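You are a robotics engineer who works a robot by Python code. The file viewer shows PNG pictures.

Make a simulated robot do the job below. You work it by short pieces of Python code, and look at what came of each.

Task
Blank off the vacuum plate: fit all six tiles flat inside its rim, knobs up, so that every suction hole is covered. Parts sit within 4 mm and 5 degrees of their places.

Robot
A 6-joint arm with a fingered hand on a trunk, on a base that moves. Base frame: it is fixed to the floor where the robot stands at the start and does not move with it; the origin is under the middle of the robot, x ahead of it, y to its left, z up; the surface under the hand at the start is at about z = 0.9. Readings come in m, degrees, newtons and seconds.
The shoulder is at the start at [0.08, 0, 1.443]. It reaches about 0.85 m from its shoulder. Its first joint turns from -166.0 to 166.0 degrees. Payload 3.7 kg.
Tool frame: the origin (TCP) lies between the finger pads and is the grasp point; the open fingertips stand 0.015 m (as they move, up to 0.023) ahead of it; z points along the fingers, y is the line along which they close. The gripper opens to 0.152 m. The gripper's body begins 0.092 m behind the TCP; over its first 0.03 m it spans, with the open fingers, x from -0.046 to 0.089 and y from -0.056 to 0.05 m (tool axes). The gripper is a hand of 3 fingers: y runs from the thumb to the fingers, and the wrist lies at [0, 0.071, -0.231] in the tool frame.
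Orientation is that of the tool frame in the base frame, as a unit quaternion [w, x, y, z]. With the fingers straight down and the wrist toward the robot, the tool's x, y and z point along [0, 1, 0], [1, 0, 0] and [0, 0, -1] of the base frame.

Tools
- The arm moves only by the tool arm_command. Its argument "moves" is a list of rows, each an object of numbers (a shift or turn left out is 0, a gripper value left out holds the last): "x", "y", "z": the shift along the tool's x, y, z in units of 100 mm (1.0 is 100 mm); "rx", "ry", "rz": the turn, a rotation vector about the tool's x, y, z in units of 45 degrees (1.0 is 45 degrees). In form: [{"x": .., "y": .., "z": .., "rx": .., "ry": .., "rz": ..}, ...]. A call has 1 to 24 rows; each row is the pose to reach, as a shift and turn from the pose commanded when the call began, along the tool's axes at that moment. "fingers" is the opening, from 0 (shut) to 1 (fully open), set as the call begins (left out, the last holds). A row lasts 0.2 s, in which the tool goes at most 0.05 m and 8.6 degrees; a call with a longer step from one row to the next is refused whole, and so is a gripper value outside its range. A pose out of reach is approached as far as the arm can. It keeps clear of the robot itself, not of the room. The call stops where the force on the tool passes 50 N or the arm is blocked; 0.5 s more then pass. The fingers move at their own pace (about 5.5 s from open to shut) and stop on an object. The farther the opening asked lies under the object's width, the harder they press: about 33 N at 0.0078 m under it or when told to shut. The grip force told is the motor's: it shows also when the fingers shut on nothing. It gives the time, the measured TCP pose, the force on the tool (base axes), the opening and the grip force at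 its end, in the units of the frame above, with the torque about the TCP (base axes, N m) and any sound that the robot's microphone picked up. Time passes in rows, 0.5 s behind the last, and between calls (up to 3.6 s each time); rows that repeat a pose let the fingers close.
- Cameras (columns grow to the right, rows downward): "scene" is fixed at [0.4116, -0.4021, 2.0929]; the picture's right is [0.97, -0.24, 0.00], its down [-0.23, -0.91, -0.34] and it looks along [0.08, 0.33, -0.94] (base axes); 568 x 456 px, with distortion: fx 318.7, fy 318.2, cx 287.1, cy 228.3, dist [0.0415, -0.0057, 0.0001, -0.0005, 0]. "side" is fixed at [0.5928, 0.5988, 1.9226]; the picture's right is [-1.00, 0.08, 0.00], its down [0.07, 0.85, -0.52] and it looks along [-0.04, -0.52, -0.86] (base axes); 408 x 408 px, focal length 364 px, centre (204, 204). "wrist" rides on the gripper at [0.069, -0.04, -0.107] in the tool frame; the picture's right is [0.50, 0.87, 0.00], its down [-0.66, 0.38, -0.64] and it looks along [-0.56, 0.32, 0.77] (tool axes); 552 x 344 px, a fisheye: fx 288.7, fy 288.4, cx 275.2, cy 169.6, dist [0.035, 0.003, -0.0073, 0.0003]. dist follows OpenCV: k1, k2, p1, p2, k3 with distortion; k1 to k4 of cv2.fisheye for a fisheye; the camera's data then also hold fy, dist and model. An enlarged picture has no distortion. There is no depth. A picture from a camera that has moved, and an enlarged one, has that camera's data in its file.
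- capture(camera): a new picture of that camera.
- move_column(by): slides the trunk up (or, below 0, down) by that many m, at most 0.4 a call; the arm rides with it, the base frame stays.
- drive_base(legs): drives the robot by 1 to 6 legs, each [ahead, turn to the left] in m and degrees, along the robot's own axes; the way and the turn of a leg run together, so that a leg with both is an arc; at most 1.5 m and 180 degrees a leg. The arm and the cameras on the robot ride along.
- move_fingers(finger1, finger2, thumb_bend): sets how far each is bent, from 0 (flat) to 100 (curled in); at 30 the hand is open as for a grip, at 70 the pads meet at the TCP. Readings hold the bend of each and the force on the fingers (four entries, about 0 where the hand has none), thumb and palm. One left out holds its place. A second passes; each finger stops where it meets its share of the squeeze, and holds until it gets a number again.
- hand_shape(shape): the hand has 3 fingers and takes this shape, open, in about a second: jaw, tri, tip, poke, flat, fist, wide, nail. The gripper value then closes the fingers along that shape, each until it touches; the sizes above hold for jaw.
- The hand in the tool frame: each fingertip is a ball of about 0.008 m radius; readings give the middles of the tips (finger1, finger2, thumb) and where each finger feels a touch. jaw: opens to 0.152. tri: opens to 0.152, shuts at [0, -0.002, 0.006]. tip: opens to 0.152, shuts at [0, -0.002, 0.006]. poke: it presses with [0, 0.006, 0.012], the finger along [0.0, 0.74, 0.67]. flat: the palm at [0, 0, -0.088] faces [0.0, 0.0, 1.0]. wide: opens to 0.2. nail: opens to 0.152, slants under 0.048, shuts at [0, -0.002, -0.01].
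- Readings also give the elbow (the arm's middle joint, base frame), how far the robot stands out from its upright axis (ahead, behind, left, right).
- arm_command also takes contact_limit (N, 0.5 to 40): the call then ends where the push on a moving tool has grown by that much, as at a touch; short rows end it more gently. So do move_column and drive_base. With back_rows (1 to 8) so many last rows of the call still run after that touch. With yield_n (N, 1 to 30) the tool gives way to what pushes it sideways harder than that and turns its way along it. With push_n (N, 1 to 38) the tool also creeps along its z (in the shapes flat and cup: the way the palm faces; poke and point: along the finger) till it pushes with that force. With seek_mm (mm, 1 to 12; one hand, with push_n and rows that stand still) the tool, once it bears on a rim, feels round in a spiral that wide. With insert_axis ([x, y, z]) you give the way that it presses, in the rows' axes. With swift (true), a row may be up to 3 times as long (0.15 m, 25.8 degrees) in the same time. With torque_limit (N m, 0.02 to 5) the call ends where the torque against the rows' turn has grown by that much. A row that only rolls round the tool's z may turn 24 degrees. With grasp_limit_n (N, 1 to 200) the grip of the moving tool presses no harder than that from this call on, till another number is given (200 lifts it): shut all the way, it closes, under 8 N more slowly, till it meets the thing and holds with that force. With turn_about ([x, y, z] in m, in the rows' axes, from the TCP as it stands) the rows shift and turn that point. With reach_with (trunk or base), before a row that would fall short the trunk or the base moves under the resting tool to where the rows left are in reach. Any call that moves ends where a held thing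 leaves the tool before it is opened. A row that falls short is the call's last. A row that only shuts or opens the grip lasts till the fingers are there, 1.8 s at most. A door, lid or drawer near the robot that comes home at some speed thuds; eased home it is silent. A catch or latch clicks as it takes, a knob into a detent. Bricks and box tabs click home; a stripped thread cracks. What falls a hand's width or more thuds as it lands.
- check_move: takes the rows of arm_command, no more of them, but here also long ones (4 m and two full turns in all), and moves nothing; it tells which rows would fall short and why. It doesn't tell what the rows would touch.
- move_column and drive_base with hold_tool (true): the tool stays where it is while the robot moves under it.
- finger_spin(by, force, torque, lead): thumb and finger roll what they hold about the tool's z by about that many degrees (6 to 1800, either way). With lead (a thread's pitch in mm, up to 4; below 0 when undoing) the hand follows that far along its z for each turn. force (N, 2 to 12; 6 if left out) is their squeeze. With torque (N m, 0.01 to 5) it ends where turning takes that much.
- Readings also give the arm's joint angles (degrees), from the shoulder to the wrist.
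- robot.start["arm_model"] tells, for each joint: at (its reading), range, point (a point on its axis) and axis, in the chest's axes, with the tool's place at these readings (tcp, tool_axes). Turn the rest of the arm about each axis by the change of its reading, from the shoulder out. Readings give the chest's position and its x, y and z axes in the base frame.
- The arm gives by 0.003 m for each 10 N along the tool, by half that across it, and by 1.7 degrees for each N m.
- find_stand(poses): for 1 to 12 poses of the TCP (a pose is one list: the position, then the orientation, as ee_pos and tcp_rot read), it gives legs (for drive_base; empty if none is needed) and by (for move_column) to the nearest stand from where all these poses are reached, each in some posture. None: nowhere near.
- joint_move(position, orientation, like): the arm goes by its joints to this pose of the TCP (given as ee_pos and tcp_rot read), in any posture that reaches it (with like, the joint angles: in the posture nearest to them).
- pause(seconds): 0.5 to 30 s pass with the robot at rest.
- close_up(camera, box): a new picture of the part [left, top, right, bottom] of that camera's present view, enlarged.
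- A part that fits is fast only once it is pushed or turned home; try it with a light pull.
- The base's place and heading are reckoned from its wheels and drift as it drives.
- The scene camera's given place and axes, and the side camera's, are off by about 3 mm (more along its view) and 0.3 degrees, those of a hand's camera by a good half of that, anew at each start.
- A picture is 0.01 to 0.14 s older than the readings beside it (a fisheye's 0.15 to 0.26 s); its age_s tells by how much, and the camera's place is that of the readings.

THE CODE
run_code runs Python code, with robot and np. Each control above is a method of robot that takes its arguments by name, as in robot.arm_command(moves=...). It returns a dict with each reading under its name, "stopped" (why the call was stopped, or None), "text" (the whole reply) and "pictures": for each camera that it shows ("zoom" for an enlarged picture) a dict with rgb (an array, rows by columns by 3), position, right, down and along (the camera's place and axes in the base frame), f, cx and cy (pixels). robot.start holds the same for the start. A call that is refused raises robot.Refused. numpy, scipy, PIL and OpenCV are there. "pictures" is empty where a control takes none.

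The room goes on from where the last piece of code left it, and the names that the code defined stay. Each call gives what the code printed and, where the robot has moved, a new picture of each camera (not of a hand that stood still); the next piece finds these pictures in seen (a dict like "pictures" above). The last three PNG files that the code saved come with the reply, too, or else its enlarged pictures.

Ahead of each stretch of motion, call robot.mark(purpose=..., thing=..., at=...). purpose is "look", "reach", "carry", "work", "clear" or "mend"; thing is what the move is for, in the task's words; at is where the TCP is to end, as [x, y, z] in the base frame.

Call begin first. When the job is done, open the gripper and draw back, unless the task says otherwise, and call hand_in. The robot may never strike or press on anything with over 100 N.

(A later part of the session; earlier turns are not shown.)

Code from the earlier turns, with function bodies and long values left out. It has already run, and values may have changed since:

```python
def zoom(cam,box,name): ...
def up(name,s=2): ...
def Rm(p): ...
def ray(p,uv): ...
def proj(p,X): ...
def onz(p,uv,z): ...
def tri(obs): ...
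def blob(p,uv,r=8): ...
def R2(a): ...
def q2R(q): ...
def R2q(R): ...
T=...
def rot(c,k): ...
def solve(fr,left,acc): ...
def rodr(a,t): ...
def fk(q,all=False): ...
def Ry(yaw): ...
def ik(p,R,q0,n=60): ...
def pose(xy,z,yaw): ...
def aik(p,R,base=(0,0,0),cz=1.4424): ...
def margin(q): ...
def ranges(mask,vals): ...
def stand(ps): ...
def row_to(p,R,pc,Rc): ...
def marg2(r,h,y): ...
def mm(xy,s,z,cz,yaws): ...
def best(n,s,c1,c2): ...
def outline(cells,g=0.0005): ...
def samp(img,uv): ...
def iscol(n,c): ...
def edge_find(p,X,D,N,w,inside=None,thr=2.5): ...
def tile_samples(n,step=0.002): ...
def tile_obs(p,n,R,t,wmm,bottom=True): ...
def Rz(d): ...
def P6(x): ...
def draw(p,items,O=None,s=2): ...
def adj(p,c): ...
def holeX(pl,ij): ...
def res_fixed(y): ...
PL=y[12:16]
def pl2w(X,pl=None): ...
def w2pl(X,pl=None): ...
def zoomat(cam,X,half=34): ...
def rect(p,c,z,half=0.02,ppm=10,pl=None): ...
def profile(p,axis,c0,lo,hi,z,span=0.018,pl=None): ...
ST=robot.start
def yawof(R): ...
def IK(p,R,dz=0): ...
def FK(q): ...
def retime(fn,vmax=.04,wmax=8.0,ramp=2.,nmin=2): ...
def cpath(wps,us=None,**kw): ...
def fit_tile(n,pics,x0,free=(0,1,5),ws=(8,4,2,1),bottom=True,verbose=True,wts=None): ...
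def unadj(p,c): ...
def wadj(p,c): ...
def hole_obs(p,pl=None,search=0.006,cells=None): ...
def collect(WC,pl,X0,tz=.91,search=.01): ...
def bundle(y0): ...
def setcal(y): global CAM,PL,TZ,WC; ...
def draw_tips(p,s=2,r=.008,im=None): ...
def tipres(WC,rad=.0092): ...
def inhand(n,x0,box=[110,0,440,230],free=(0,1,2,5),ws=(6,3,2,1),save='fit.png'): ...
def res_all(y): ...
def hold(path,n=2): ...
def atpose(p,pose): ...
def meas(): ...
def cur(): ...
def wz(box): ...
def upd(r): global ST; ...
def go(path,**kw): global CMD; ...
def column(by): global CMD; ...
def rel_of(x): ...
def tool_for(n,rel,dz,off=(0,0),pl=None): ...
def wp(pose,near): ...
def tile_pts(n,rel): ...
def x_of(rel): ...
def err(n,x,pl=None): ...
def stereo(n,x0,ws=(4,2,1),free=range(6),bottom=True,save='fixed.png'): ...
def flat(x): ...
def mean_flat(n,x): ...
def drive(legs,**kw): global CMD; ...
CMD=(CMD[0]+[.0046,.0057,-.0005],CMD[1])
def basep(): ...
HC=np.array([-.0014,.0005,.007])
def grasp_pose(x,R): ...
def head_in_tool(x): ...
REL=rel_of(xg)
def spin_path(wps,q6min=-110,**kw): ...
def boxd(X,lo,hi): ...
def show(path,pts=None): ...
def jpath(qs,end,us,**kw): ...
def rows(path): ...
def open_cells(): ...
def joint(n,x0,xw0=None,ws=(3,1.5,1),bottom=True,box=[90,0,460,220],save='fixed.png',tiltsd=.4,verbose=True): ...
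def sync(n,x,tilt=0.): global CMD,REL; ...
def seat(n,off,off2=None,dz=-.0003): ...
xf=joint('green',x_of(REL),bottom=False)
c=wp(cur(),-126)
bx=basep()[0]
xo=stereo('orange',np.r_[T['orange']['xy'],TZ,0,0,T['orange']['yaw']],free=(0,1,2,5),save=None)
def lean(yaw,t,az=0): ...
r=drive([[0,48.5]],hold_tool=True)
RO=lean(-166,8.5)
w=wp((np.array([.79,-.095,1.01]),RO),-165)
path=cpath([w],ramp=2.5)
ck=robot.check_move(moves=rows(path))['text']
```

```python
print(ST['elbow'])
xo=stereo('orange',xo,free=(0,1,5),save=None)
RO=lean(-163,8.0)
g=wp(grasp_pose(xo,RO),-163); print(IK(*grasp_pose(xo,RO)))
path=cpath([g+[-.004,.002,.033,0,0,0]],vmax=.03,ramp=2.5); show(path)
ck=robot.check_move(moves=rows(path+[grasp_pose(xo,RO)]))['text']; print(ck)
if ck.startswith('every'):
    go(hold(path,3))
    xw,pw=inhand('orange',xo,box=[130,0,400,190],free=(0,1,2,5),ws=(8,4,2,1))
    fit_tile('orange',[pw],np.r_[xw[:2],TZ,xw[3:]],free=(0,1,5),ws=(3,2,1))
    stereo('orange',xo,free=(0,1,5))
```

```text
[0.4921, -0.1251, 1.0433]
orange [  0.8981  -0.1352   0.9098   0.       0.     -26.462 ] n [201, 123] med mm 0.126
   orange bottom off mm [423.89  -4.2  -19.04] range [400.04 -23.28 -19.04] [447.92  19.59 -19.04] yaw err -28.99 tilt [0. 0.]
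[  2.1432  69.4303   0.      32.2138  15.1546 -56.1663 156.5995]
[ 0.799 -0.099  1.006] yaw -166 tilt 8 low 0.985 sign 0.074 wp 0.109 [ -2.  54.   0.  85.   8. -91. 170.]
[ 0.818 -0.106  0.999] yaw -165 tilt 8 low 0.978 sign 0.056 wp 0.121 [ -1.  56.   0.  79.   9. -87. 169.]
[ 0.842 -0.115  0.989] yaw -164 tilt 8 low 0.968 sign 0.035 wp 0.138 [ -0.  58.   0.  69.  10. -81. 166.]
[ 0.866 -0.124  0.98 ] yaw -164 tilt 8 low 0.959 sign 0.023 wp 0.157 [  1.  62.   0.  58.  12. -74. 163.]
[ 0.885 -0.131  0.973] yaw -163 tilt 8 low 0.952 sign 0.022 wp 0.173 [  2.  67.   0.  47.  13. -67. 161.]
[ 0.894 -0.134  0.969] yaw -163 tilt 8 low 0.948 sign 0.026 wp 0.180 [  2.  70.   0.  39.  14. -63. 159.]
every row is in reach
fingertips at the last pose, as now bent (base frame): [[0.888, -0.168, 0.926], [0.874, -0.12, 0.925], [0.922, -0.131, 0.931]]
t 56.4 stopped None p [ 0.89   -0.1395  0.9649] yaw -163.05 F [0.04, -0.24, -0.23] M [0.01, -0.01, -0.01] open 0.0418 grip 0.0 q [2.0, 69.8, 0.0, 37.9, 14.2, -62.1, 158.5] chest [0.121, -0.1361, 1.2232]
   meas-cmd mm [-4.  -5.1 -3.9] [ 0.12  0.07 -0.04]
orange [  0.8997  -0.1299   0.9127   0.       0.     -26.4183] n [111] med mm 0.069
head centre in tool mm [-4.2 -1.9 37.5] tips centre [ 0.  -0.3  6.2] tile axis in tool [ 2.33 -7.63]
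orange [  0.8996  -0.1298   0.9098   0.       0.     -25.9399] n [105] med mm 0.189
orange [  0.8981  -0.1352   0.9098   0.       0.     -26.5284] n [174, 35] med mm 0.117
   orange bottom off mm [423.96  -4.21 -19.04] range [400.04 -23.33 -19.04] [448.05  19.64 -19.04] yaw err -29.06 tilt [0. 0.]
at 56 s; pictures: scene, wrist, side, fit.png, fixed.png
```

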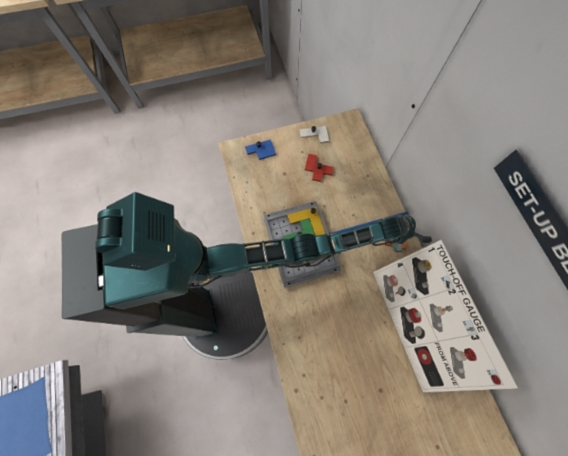

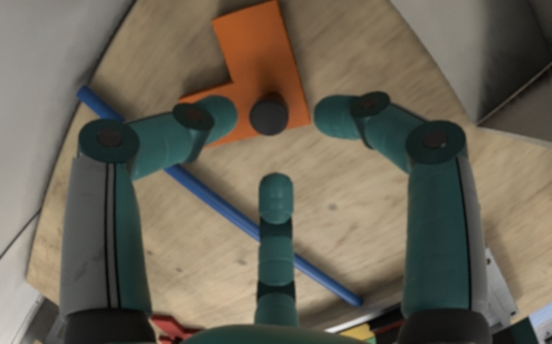

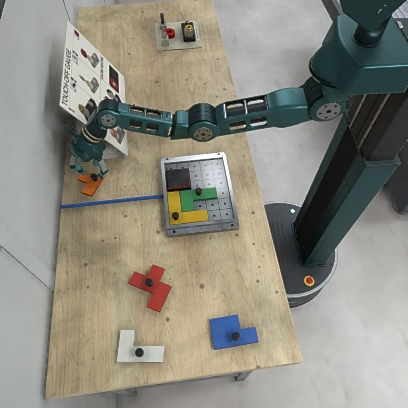

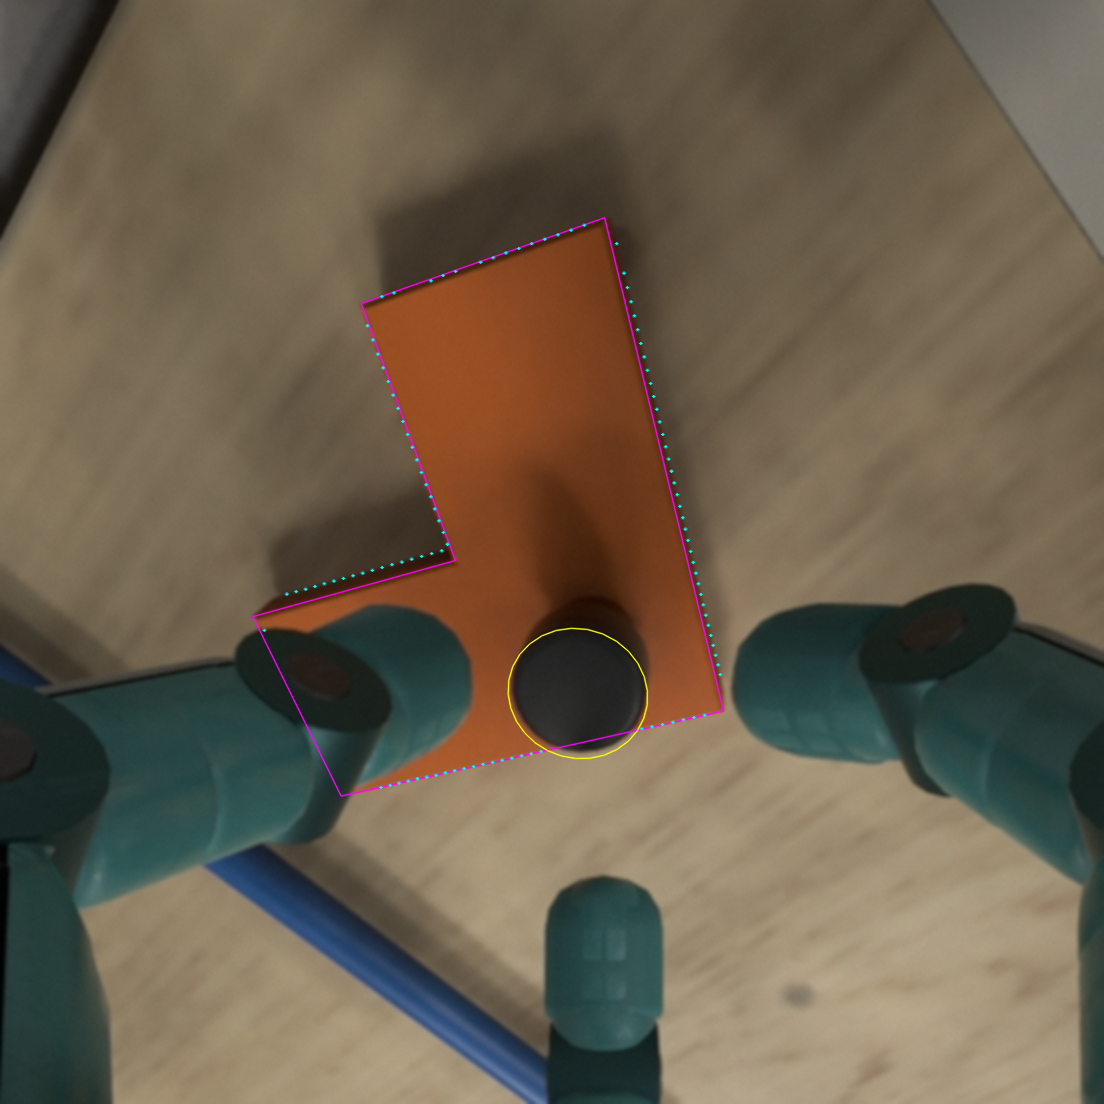

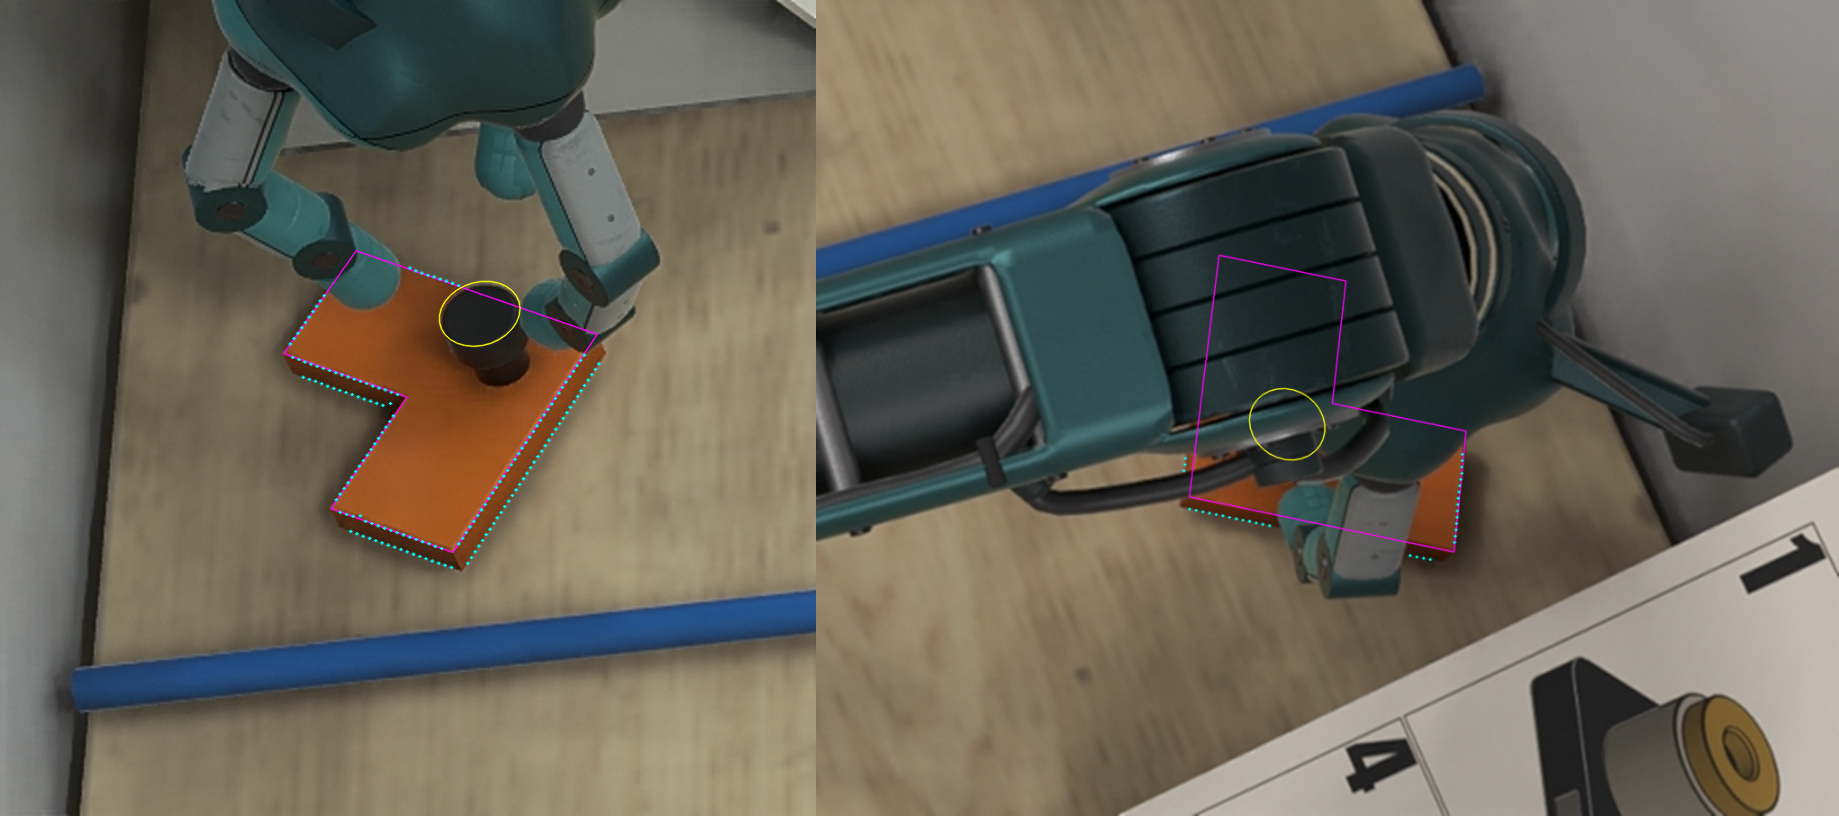

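```python
CMD=(CMD[0]-[.0016,.0053,.0027],CMD[1])
g=wp(grasp_pose(xo,RO),-163)+[0,0,-.0005,0,0,0]
path=cpath([g],vmax=.014); show(path)
go(hold(path,3))
xw,pw=inhand('orange',xo,box=[110,0,420,210],free=(0,1,2,5))
e=head_in_tool(xw)-HC
if np.abs(e).max()<.0025:
    go([cur()],fingers=0.0)
    xw,pw=inhand('orange',xw,box=[110,0,420,210],free=range(6))
    xo2=stereo('orange',xw,free=range(6))
```

```text
[ 0.893 -0.139  0.961] yaw -163 tilt 8 low 0.940 sign 0.025 wp 0.178 [  2.  69.   0.  39.  14. -62. 158.]
[ 0.895 -0.138  0.951] yaw -163 tilt 8 low 0.930 sign 0.031 wp 0.178 [  2.  69.   0.  36.  14. -60. 158.]
[ 0.897 -0.137  0.94 ] yaw -163 tilt 8 low 0.919 sign 0.037 wp 0.179 [  2.  69.   0.  33.  15. -57. 157.]
[ 0.898 -0.136  0.935] yaw -163 tilt 8 low 0.914 sign 0.039 wp 0.176 [  2.  70.   0.  31.  15. -56. 157.]
t 57.9 stopped None p [ 0.8948 -0.1344  0.9346] yaw -163.05 F [0.37, 0.07, -0.02] M [-0.02, -0.01, -0.01] open 0.0418 grip 0.1 q [1.6, 70.6, 0.0, 29.4, 15.1, -54.4, 156.7] chest [0.121, -0.1362, 1.2232]
   meas-cmd mm [-3.2  2.  -0.7] [ 0.12  0.07 -0.04]
orange [  0.8985  -0.1359   0.9093   0.       0.     -26.2102] n [94] med mm 0.078
head centre in tool mm [-0.6  0.3  7. ] tips centre [ 0.  -0.3  6.2] tile axis in tool [ 2.33 -7.63]
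t 59.7 stopped None p [ 0.8947 -0.1343  0.9349] yaw -163.05 F [0.15, 0.35, 0.07] M [-0.02, 0.05, -0.03] open 0.0185 grip 23.2 q [1.6, 70.6, 0.0, 29.3, 15.0, -54.5, 156.7] chest [0.1208, -0.1361, 1.2232]
   meas-cmd mm [-3.3  2.1 -0.4] [ 0.12  0.07 -0.04]
   > touch: [[0.0102, 0.0061, 0.0057], [-0.008, 0.0052, 0.0061], [-0.0002, -0.0107, 0.0048]]
orange [  0.899   -0.137    0.9105   0.0818  -4.9861 -25.57  ] n [108] med mm 0.11
head centre in tool mm [0.2 1.6 5.7] tips centre [ 1.  -0.5  5.5] tile axis in tool [ 0.96 -2.86]
orange [  0.899   -0.1361   0.9105  -0.1227  -2.2264 -25.3367] n [158, 36] med mm 0.107
   orange bottom off mm [424.98  -4.63 -17.25] range [402.16 -23.04 -19.22] [447.99  18.12 -15.83] yaw err -27.87 tilt [-0.12 -2.23]
at 60 s; pictures: scene, wrist, side, fit.png, fixed.png
```

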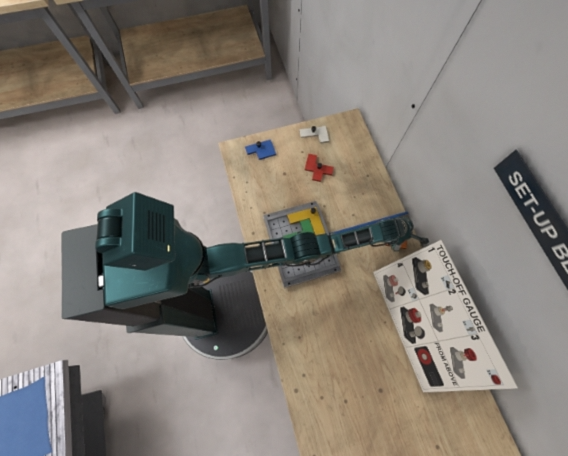

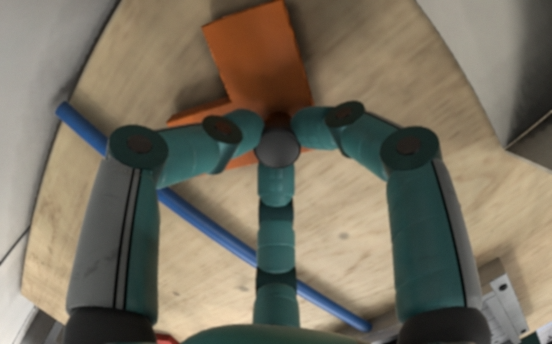

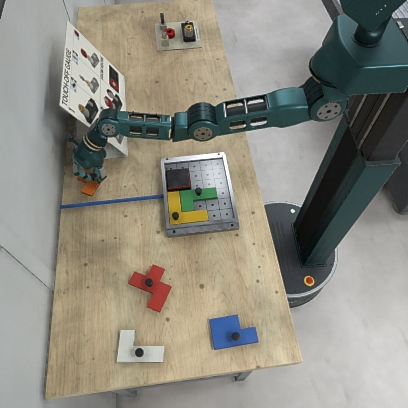

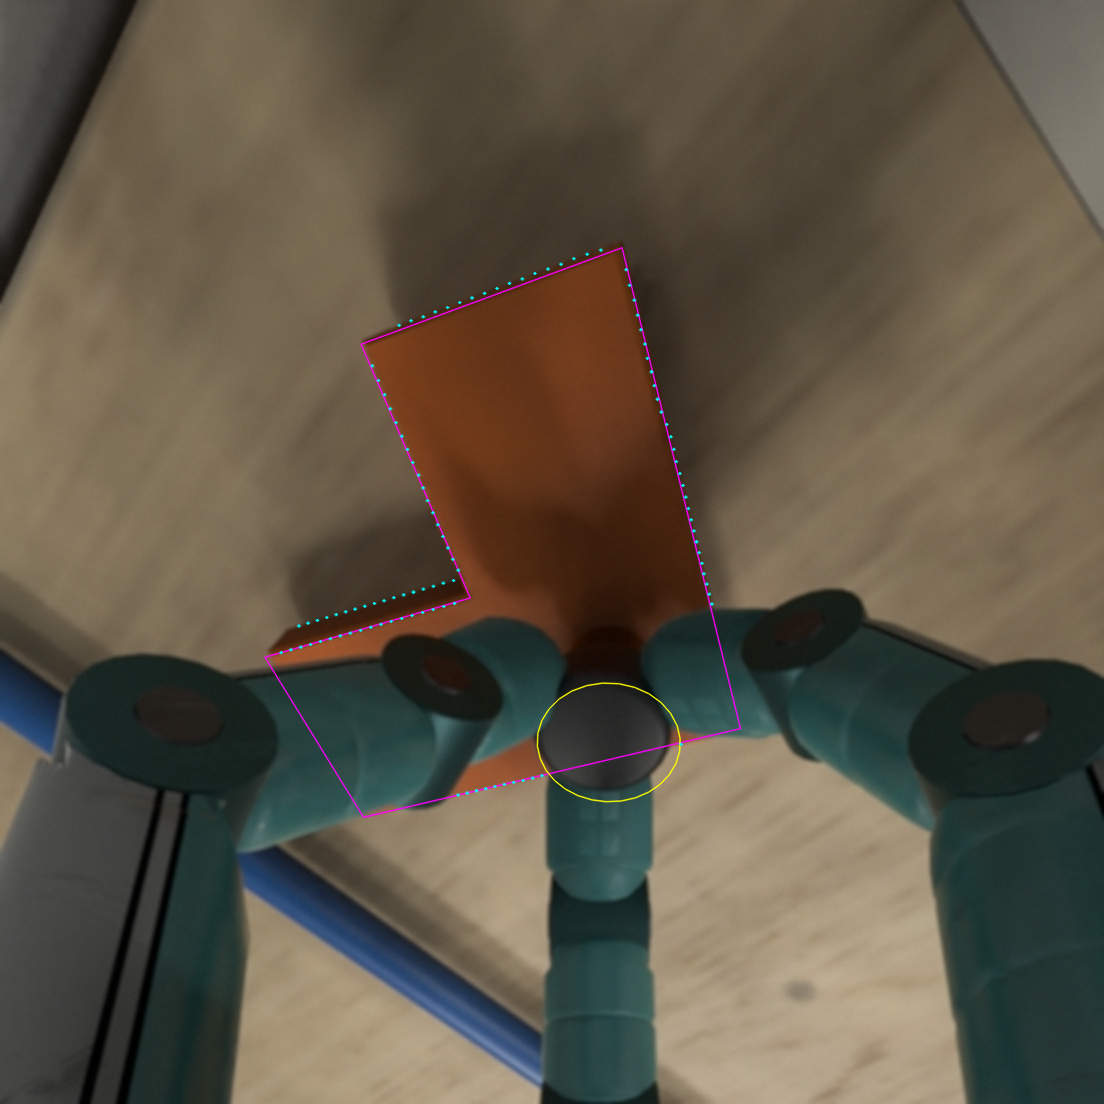

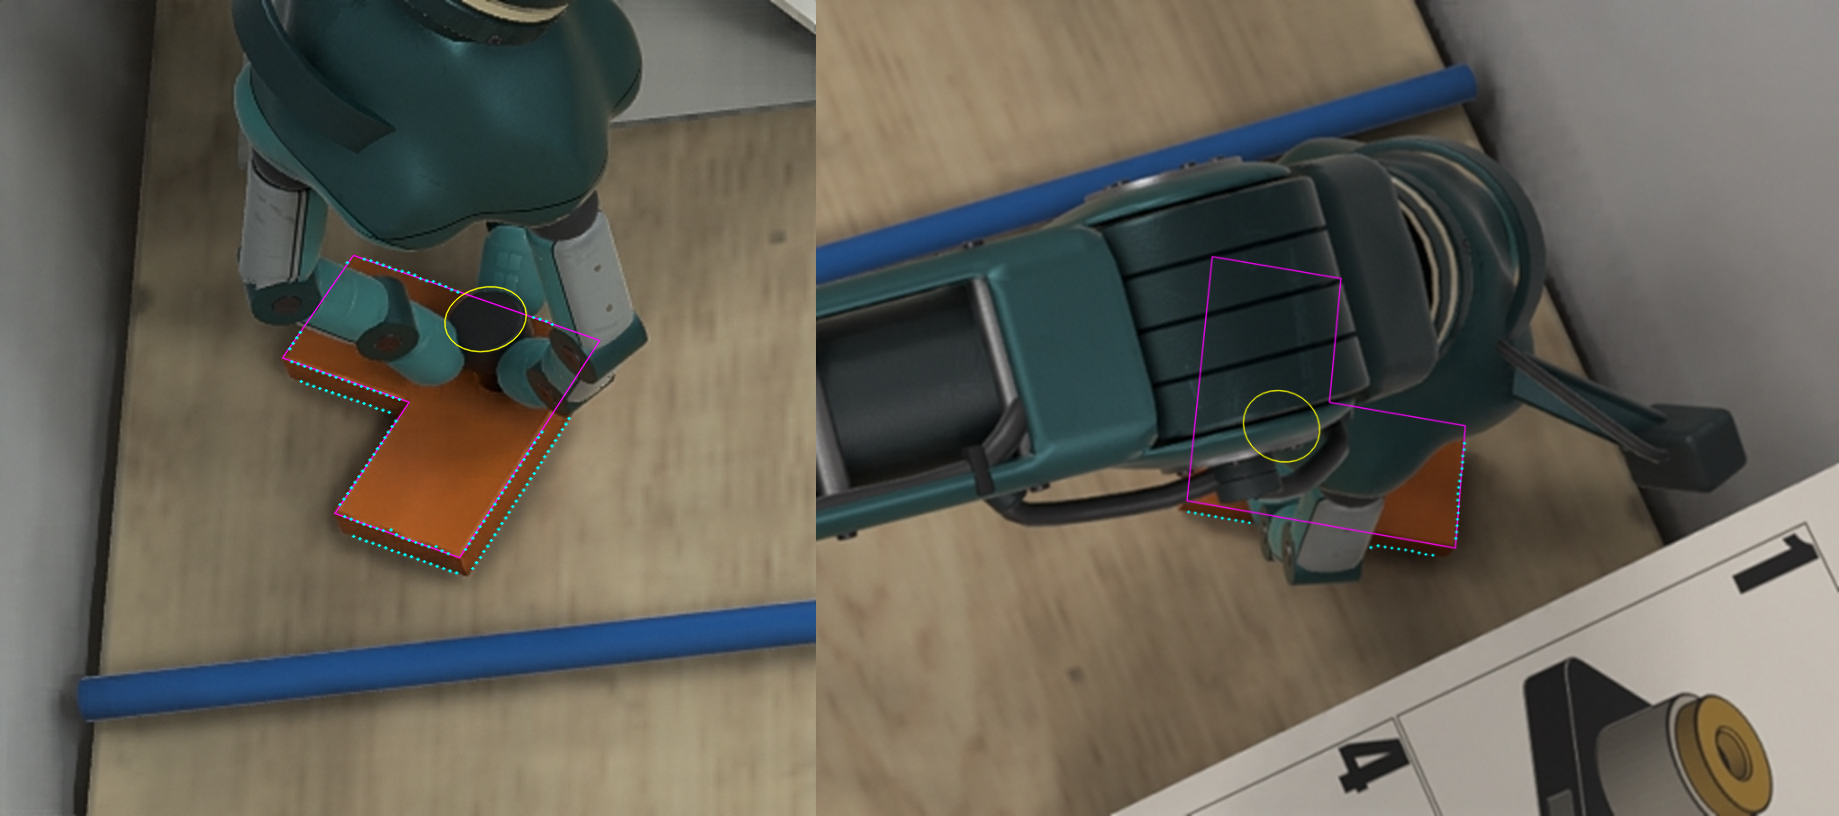

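```python
REL=rel_of(xo2)
robot.mark(purpose='carry',thing='orange tile',at=[float(a) for a in tool_for('orange',REL,0)[0]])
c=wp(cur(),-163)
path=cpath([c+[-.004,.006,.028,0,0,0],np.r_[.80,-.105,1.012,-157,0,-7]],vmax=.03,ramp=2.5); show(path,tile_pts('orange',REL))
go(path)
upd(robot.move_column(by=0.18,hold_tool=True))
xw,pw=inhand('orange',x_of(REL),box=[110,0,420,210],free=range(6))
xo3=stereo('orange',xw,free=range(6),ws=(8,4,2,1)); print(x_of(REL))
```

```text
[ 0.897 -0.135  0.946] yaw -163 tilt 8 low 0.910 sign 0.037 wp 0.179 [  1.  69.   0.  34.  14. -58. 158.]
[ 0.893 -0.13   0.965] yaw -163 tilt 8 low 0.930 sign 0.030 wp 0.179 [  1.  69.   0.  40.  13. -63. 160.]
[ 0.875 -0.123  0.983] yaw -162 tilt 8 low 0.947 sign 0.026 wp 0.166 [  0.  65.   0.  52.  13. -71. 161.]
[ 0.853 -0.117  0.994] yaw -161 tilt 8 low 0.958 sign 0.033 wp 0.148 [  0.  62.   0.  63.  13. -79. 162.]
[ 0.829 -0.112  1.003] yaw -159 tilt 7 low 0.967 sign 0.048 wp 0.129 [ -0.  59.   0.  72.  13. -86. 163.]
[ 0.81  -0.107  1.009] yaw -158 tilt 7 low 0.974 sign 0.063 wp 0.115 [ -1.  57.   0.  79.  14. -91. 163.]
[ 0.8   -0.105  1.012] yaw -157 tilt 7 low 0.976 sign 0.072 wp 0.107 [ -1.  56.   0.  82.  14. -93. 163.]
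t 61.6 stopped None p [ 0.797  -0.1048  1.0124] yaw -157.03 F [0.3, -0.7, -0.9] M [-0.02, 0.02, -0.02] open 0.019 grip 33.0 q [-0.8, 56.3, 0.0, 81.3, 14.2, -92.7, 163.1] chest [0.1211, -0.1361, 1.2232]
   meas-cmd mm [-3.   0.2  0.4] [ 0.09  0.07 -0.02]
   > touch: [[0.0094, 0.0061, 0.0058], [-0.008, 0.0051, 0.0054], [-0.0002, -0.0095, 0.0045]]
t 64.9 stopped None p [ 0.7974 -0.1047  1.0122] yaw -157.03 F [-0.1, -0.4, -0.8] M [0.03, -0.02, -0.02] open 0.019 grip 32.7 q [-0.8, 41.2, 0.0, 71.2, 15.3, -68.4, 156.7] chest [0.1193, -0.1363, 1.3989]
   meas-cmd mm [-2.6  0.3  0.2] [ 0.06  0.22 -0.03]
   > touch: [[0.0099, 0.0051, 0.0057], [-0.0087, 0.0048, 0.0054], [-0.0006, -0.01, 0.0045]]
orange [  0.8011  -0.1058   0.9872   0.6539  -5.8269 -19.2283] n [106] med mm 0.074
head centre in tool mm [0.3 1.8 5.8] tips centre [0.6 0.2 5. ] tile axis in tool [ 1.06 -0.82]
orange [  0.8025  -0.1047   0.9874  -0.0114  -2.6135 -19.0762] n [129, 40] med mm 0.075
   orange bottom off mm [329.02  33.89  59.74] range [311.86  19.38  57.48] [346.34  50.99  61.44] yaw err -21.61 tilt [-0.01 -2.61]
[  0.8006  -0.1049   0.9872  -0.7246  -1.2705 -19.3724]
at 65 s; pictures: scene, wrist, side, fit.png, fixed.png
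```

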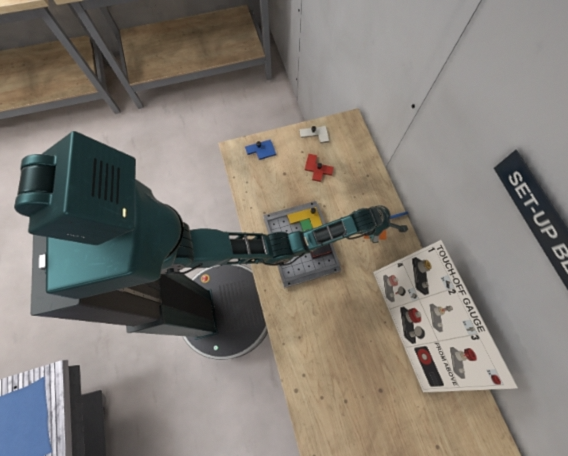

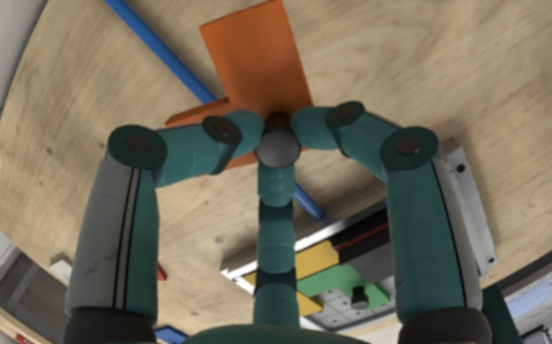

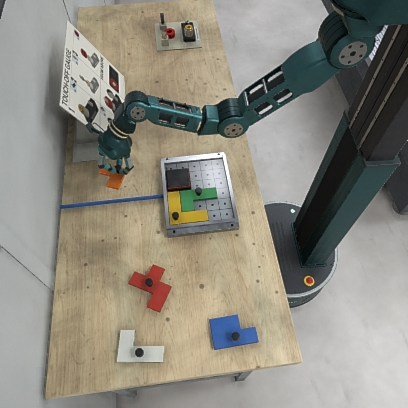

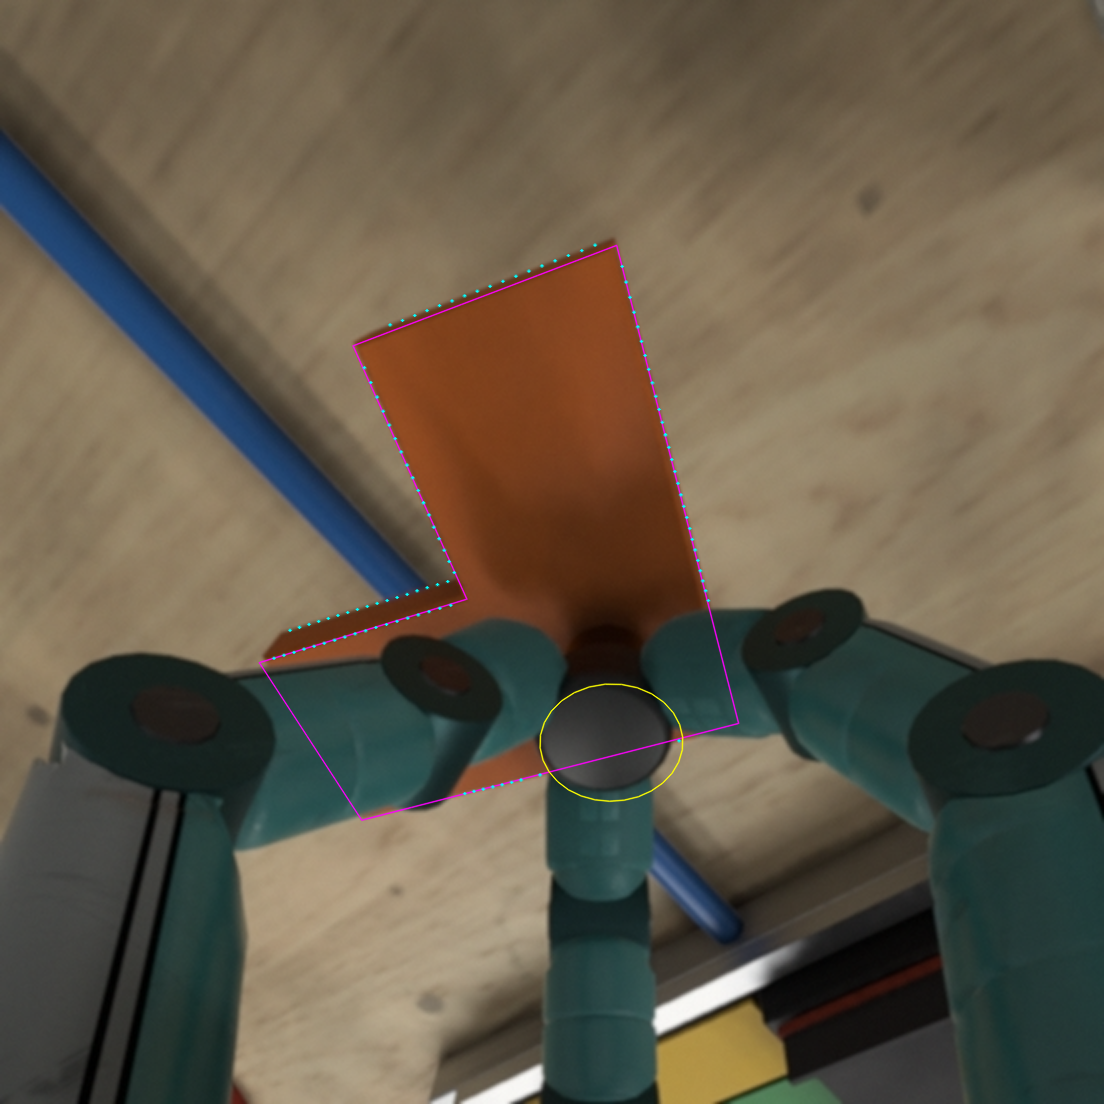

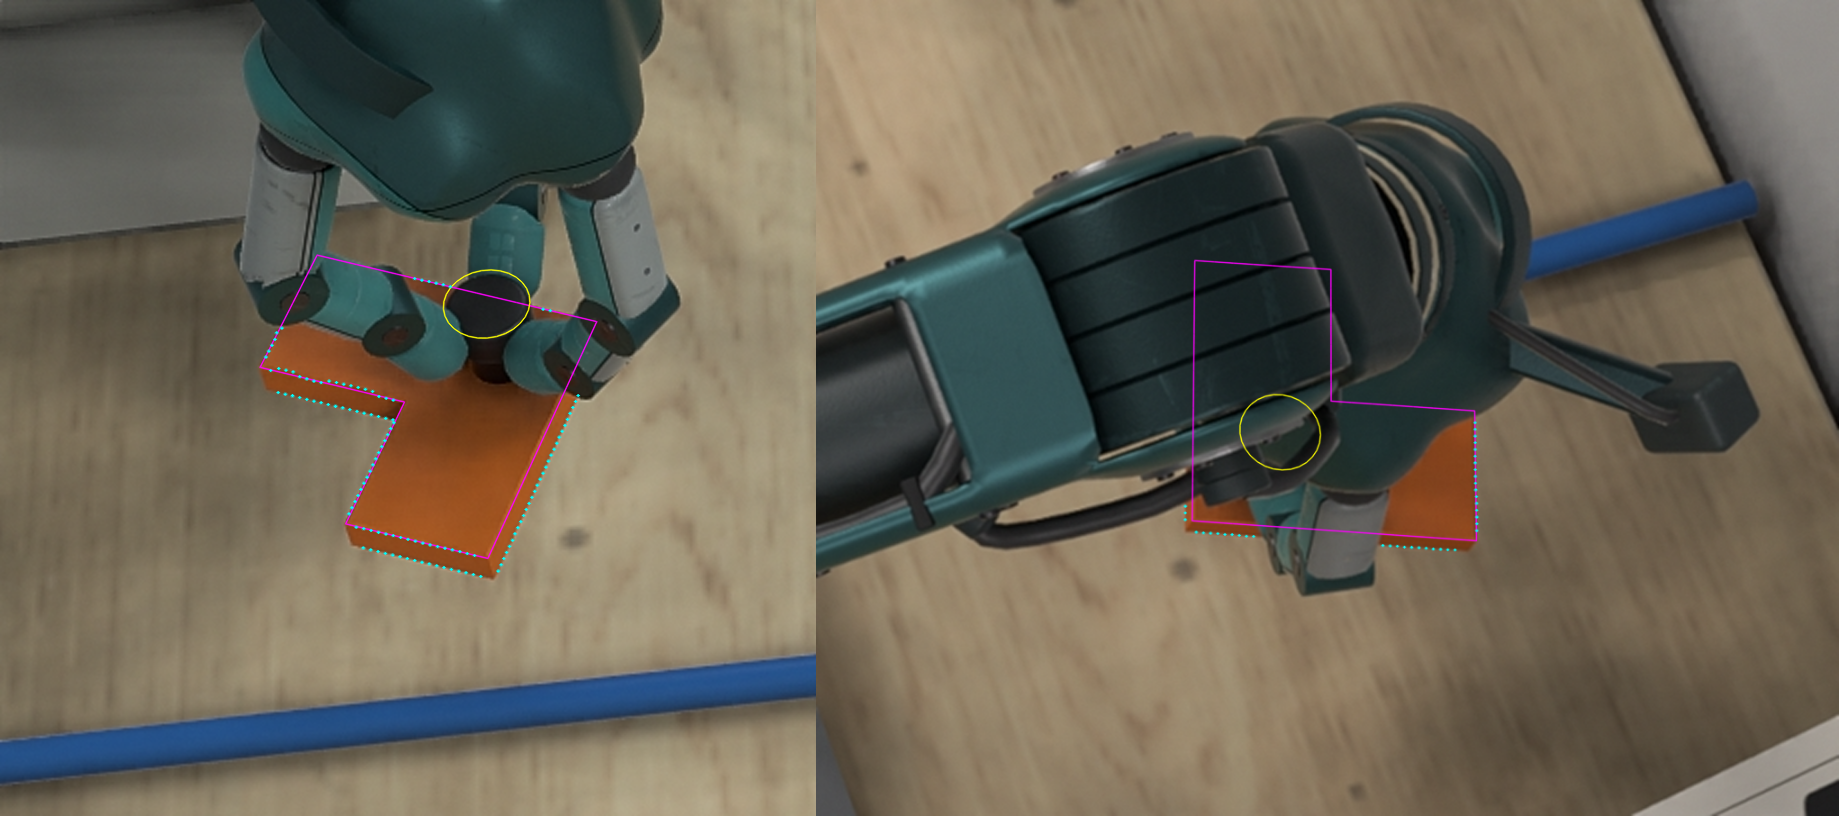

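```python
y=xo3.copy(); y[3:5]=[0.1,-3.2]
CMD=(CMD[0]+xo3[:3]-xw[:3],CMD[1]); REL=rel_of(y)
w=wp(tool_for('orange',REL,.018,off=(1,1)),-135); print(w)
path=cpath([np.r_[.64,-.155,1.022,-146,1,-5],w+[.015,-.001,.022,-1,0,0],w],ramp=2.5); show(path,tile_pts('orange',REL))
ck=robot.check_move(moves=rows(path+[tool_for('orange',REL,0)]))['text']; print(ck)
if ck.startswith('every'):
    go(hold(path,4))
    xf=stereo('orange',x_of(REL),ws=(8,4,2,1),save=None)
    xf=joint('orange',xf,tiltsd=2,box=[110,0,420,210])
```

```text
[   0.4829   -0.1596    0.9717 -135.386     1.3067   -3.5696]
[ 0.788 -0.11   1.014] yaw -156 tilt 7 low 0.978 sign 0.076 wp 0.097 [  0.  39.   0.  76.  16. -72. 156.]
[ 0.761 -0.121  1.018] yaw -154 tilt 6 low 0.982 sign 0.078 wp 0.076 [  2.  35.   0.  85.  18. -77. 154.]
[ 0.727 -0.135  1.02 ] yaw -152 tilt 6 low 0.985 sign 0.082 wp 0.056 [  4.  31.   0.  94.  21. -84. 152.]
[ 0.693 -0.146  1.022] yaw -150 tilt 6 low 0.986 sign 0.098 wp 0.032 [  7.  26.   0. 102.  24. -89. 150.]
[ 0.657 -0.153  1.022] yaw -147 tilt 5 low 0.986 sign 0.121 wp 0.026 [  9.  22.   0. 110.  27. -94. 149.]
[ 0.62  -0.156  1.021] yaw -145 tilt 5 low 0.986 sign 0.149 wp 0.026 [ 11.  18.   0. 117.  30. -99. 147.]
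[ 0.584 -0.158  1.017] yaw -142 tilt 5 low 0.982 sign 0.176 wp 0.027 [  13.   13.    0.  124.   32. -102.  146.]
[ 0.548 -0.159  1.011] yaw -140 tilt 4 low 0.976 sign 0.205 wp 0.029 [  15.    8.    0.  130.   35. -105.  144.]
[ 0.513 -0.16   1.001] yaw -137 tilt 4 low 0.966 sign 0.234 wp 0.021 [  18.    3.    0.  134.   38. -106.  140.]
[ 0.489 -0.16   0.985] yaw -136 tilt 4 low 0.950 sign 0.253 wp 0.034 [  20.   -3.    0.  136.   39. -105.  136.]
[ 0.483 -0.16   0.972] yaw -135 tilt 4 low 0.937 sign 0.257 wp 0.040 [  20.   -5.    0.  135.   39. -103.  133.]
every row is in reach
fingertips at the last pose, as now bent (base frame): [[0.482, -0.175, 0.949], [0.465, -0.155, 0.948], [0.489, -0.149, 0.951]]
t 68.4 stopped None p [ 0.4777 -0.1599  0.9724] yaw -135.33 F [-0.04, 0.06, -0.86] M [0.0, 0.01, 0.0] open 0.0191 grip 33.0 q [19.9, -4.7, 0.0, 134.7, 39.3, -103.2, 133.4] chest [0.1191, -0.1364, 1.3989]
   meas-cmd mm [-5.2 -0.3  0.7] [0.32 0.03 0.07]
   > touch: [[0.0099, 0.0055, 0.0064], [-0.0082, 0.0051, 0.0061], [0.0005, -0.0114, 0.0047]]
orange [ 0.4832 -0.1597  0.9477 -0.3694  0.5291  2.9125] n [126, 28] med mm 0.052
   orange bottom off mm [ 1.03  1.76 18.56] range [ 0.77  1.5  18.19] [ 1.29  2.02 19.17] yaw err 0.38 tilt [-0.37  0.53]
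 hand camera alone:   orange bottom off mm [ 1.41  1.71 19.22] range [ 1.34  1.68 16.38] [ 1.54  1.75 21.57] yaw err 0.07 tilt [ 0.91 -3.38]
 all: [ 0.4832 -0.1598  0.9477 -0.4397  0.3567  2.9865] n [129, 28, 94] holes [4, 6, 0, 0] cam [ 0.22 -0.64 -0.19  0.57  0.11 -0.03] med 0.083
   orange bottom off mm [ 1.03  1.73 18.59] range [ 0.71  1.42 18.3 ] [ 1.34  2.05 19.14] yaw err 0.45 tilt [-0.44  0.36]
at 68 s; pictures: scene, wrist, side, fixed.png
```

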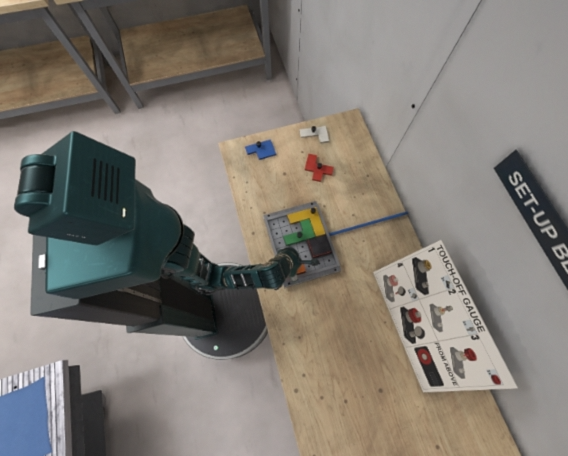

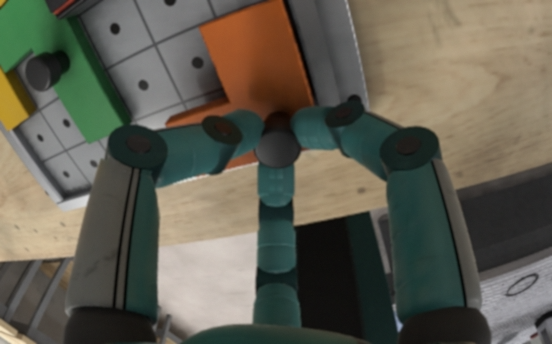

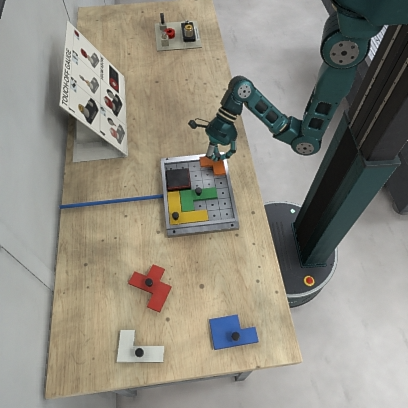

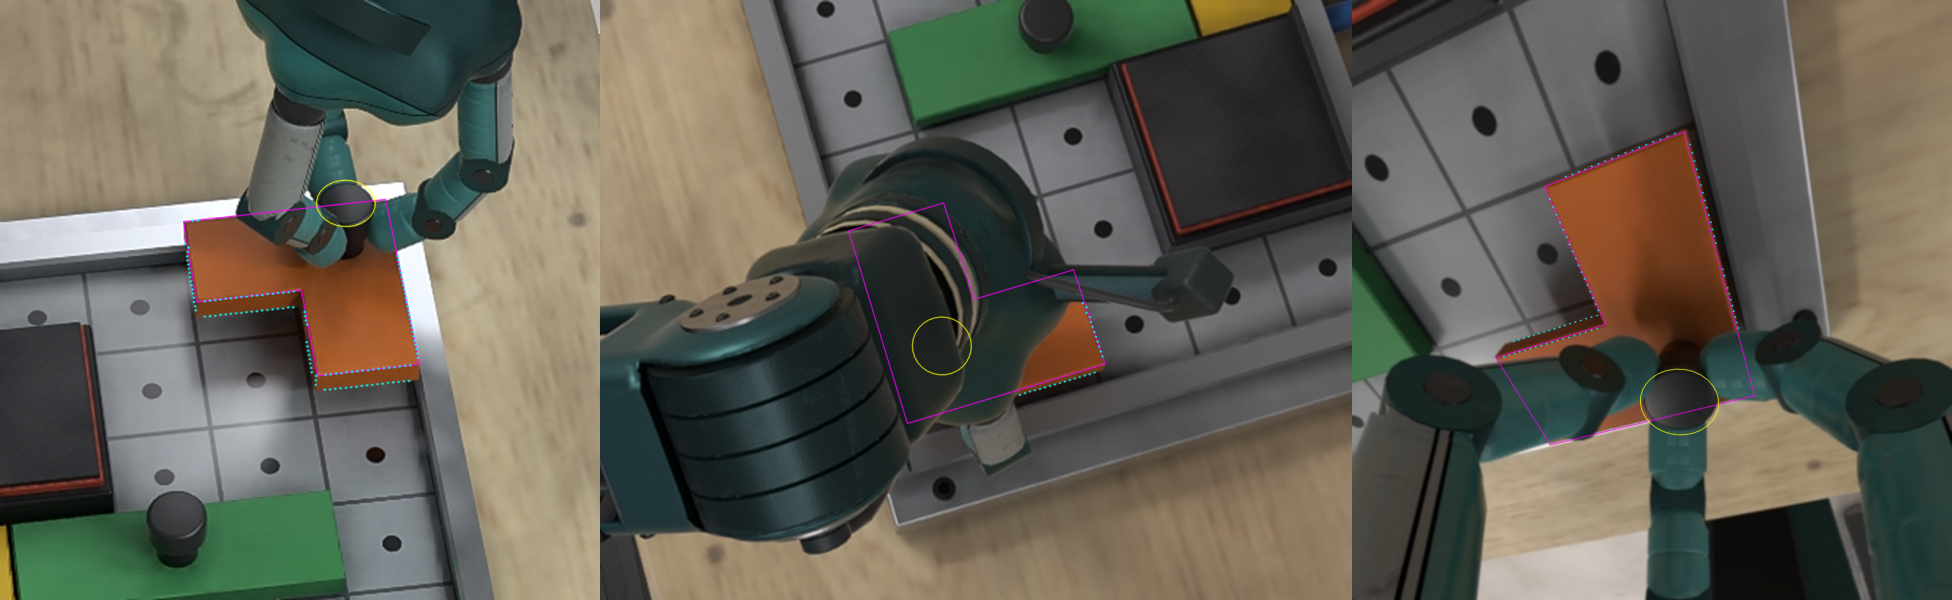

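```python
sync('orange',xf,.4)
r=seat('orange',(.4,.4),(-.7,-.7))
xf=joint('orange',x_of(REL),bottom=False,box=[110,0,420,210])
stereo('orange',xf,ws=(2,1),free=(0,1,2,5),save=None)
```

```text
t 70.9 stopped None p [ 0.4773 -0.16    0.9548] yaw -135.8 F [-0.07, -0.51, 1.03] M [0.0, -0.02, -0.03] open 0.0195 grip 33.1 q [20.3, -6.7, 0.0, 132.2, 38.7, -99.6, 130.6] chest [0.1188, -0.1365, 1.3989]
   meas-cmd mm [-4.   1.4  1.4] [0.05 0.23 0.05]
   > touch: [[0.0096, 0.006, 0.0061], [-0.008, 0.0054, 0.0062], [-0.0003, -0.0105, 0.004]]
 hand camera alone:   orange bottom off mm [-0.88  4.01  6.27] range [-0.98  3.9   6.27] [-0.78  4.11  6.27] yaw err -0.15 tilt [-0. -0.]
 all: [ 0.4808 -0.1576  0.9344  0.2177 -0.2662  2.5678] n [56, 9, 34] holes [0, 0, 0, 0] cam [15.98 -9.23 49.06 -0.   -0.02  0.55] med 0.034
   orange bottom off mm [-1.02  3.97  5.8 ] range [-1.05  3.95  5.47] [-1.    4.    5.99] yaw err 0.04 tilt [ 0.22 -0.27]
orange [ 0.4808 -0.1578  0.9342  0.2177 -0.2662  2.7116] n [114, 9] med mm 0.065
   orange bottom off mm [-1.04  3.79  5.55] range [-1.16  3.67  5.23] [-0.92  3.92  5.74] yaw err 0.18 tilt [ 0.22 -0.27]
at 71 s; pictures: scene, wrist, side, fixed.png
```

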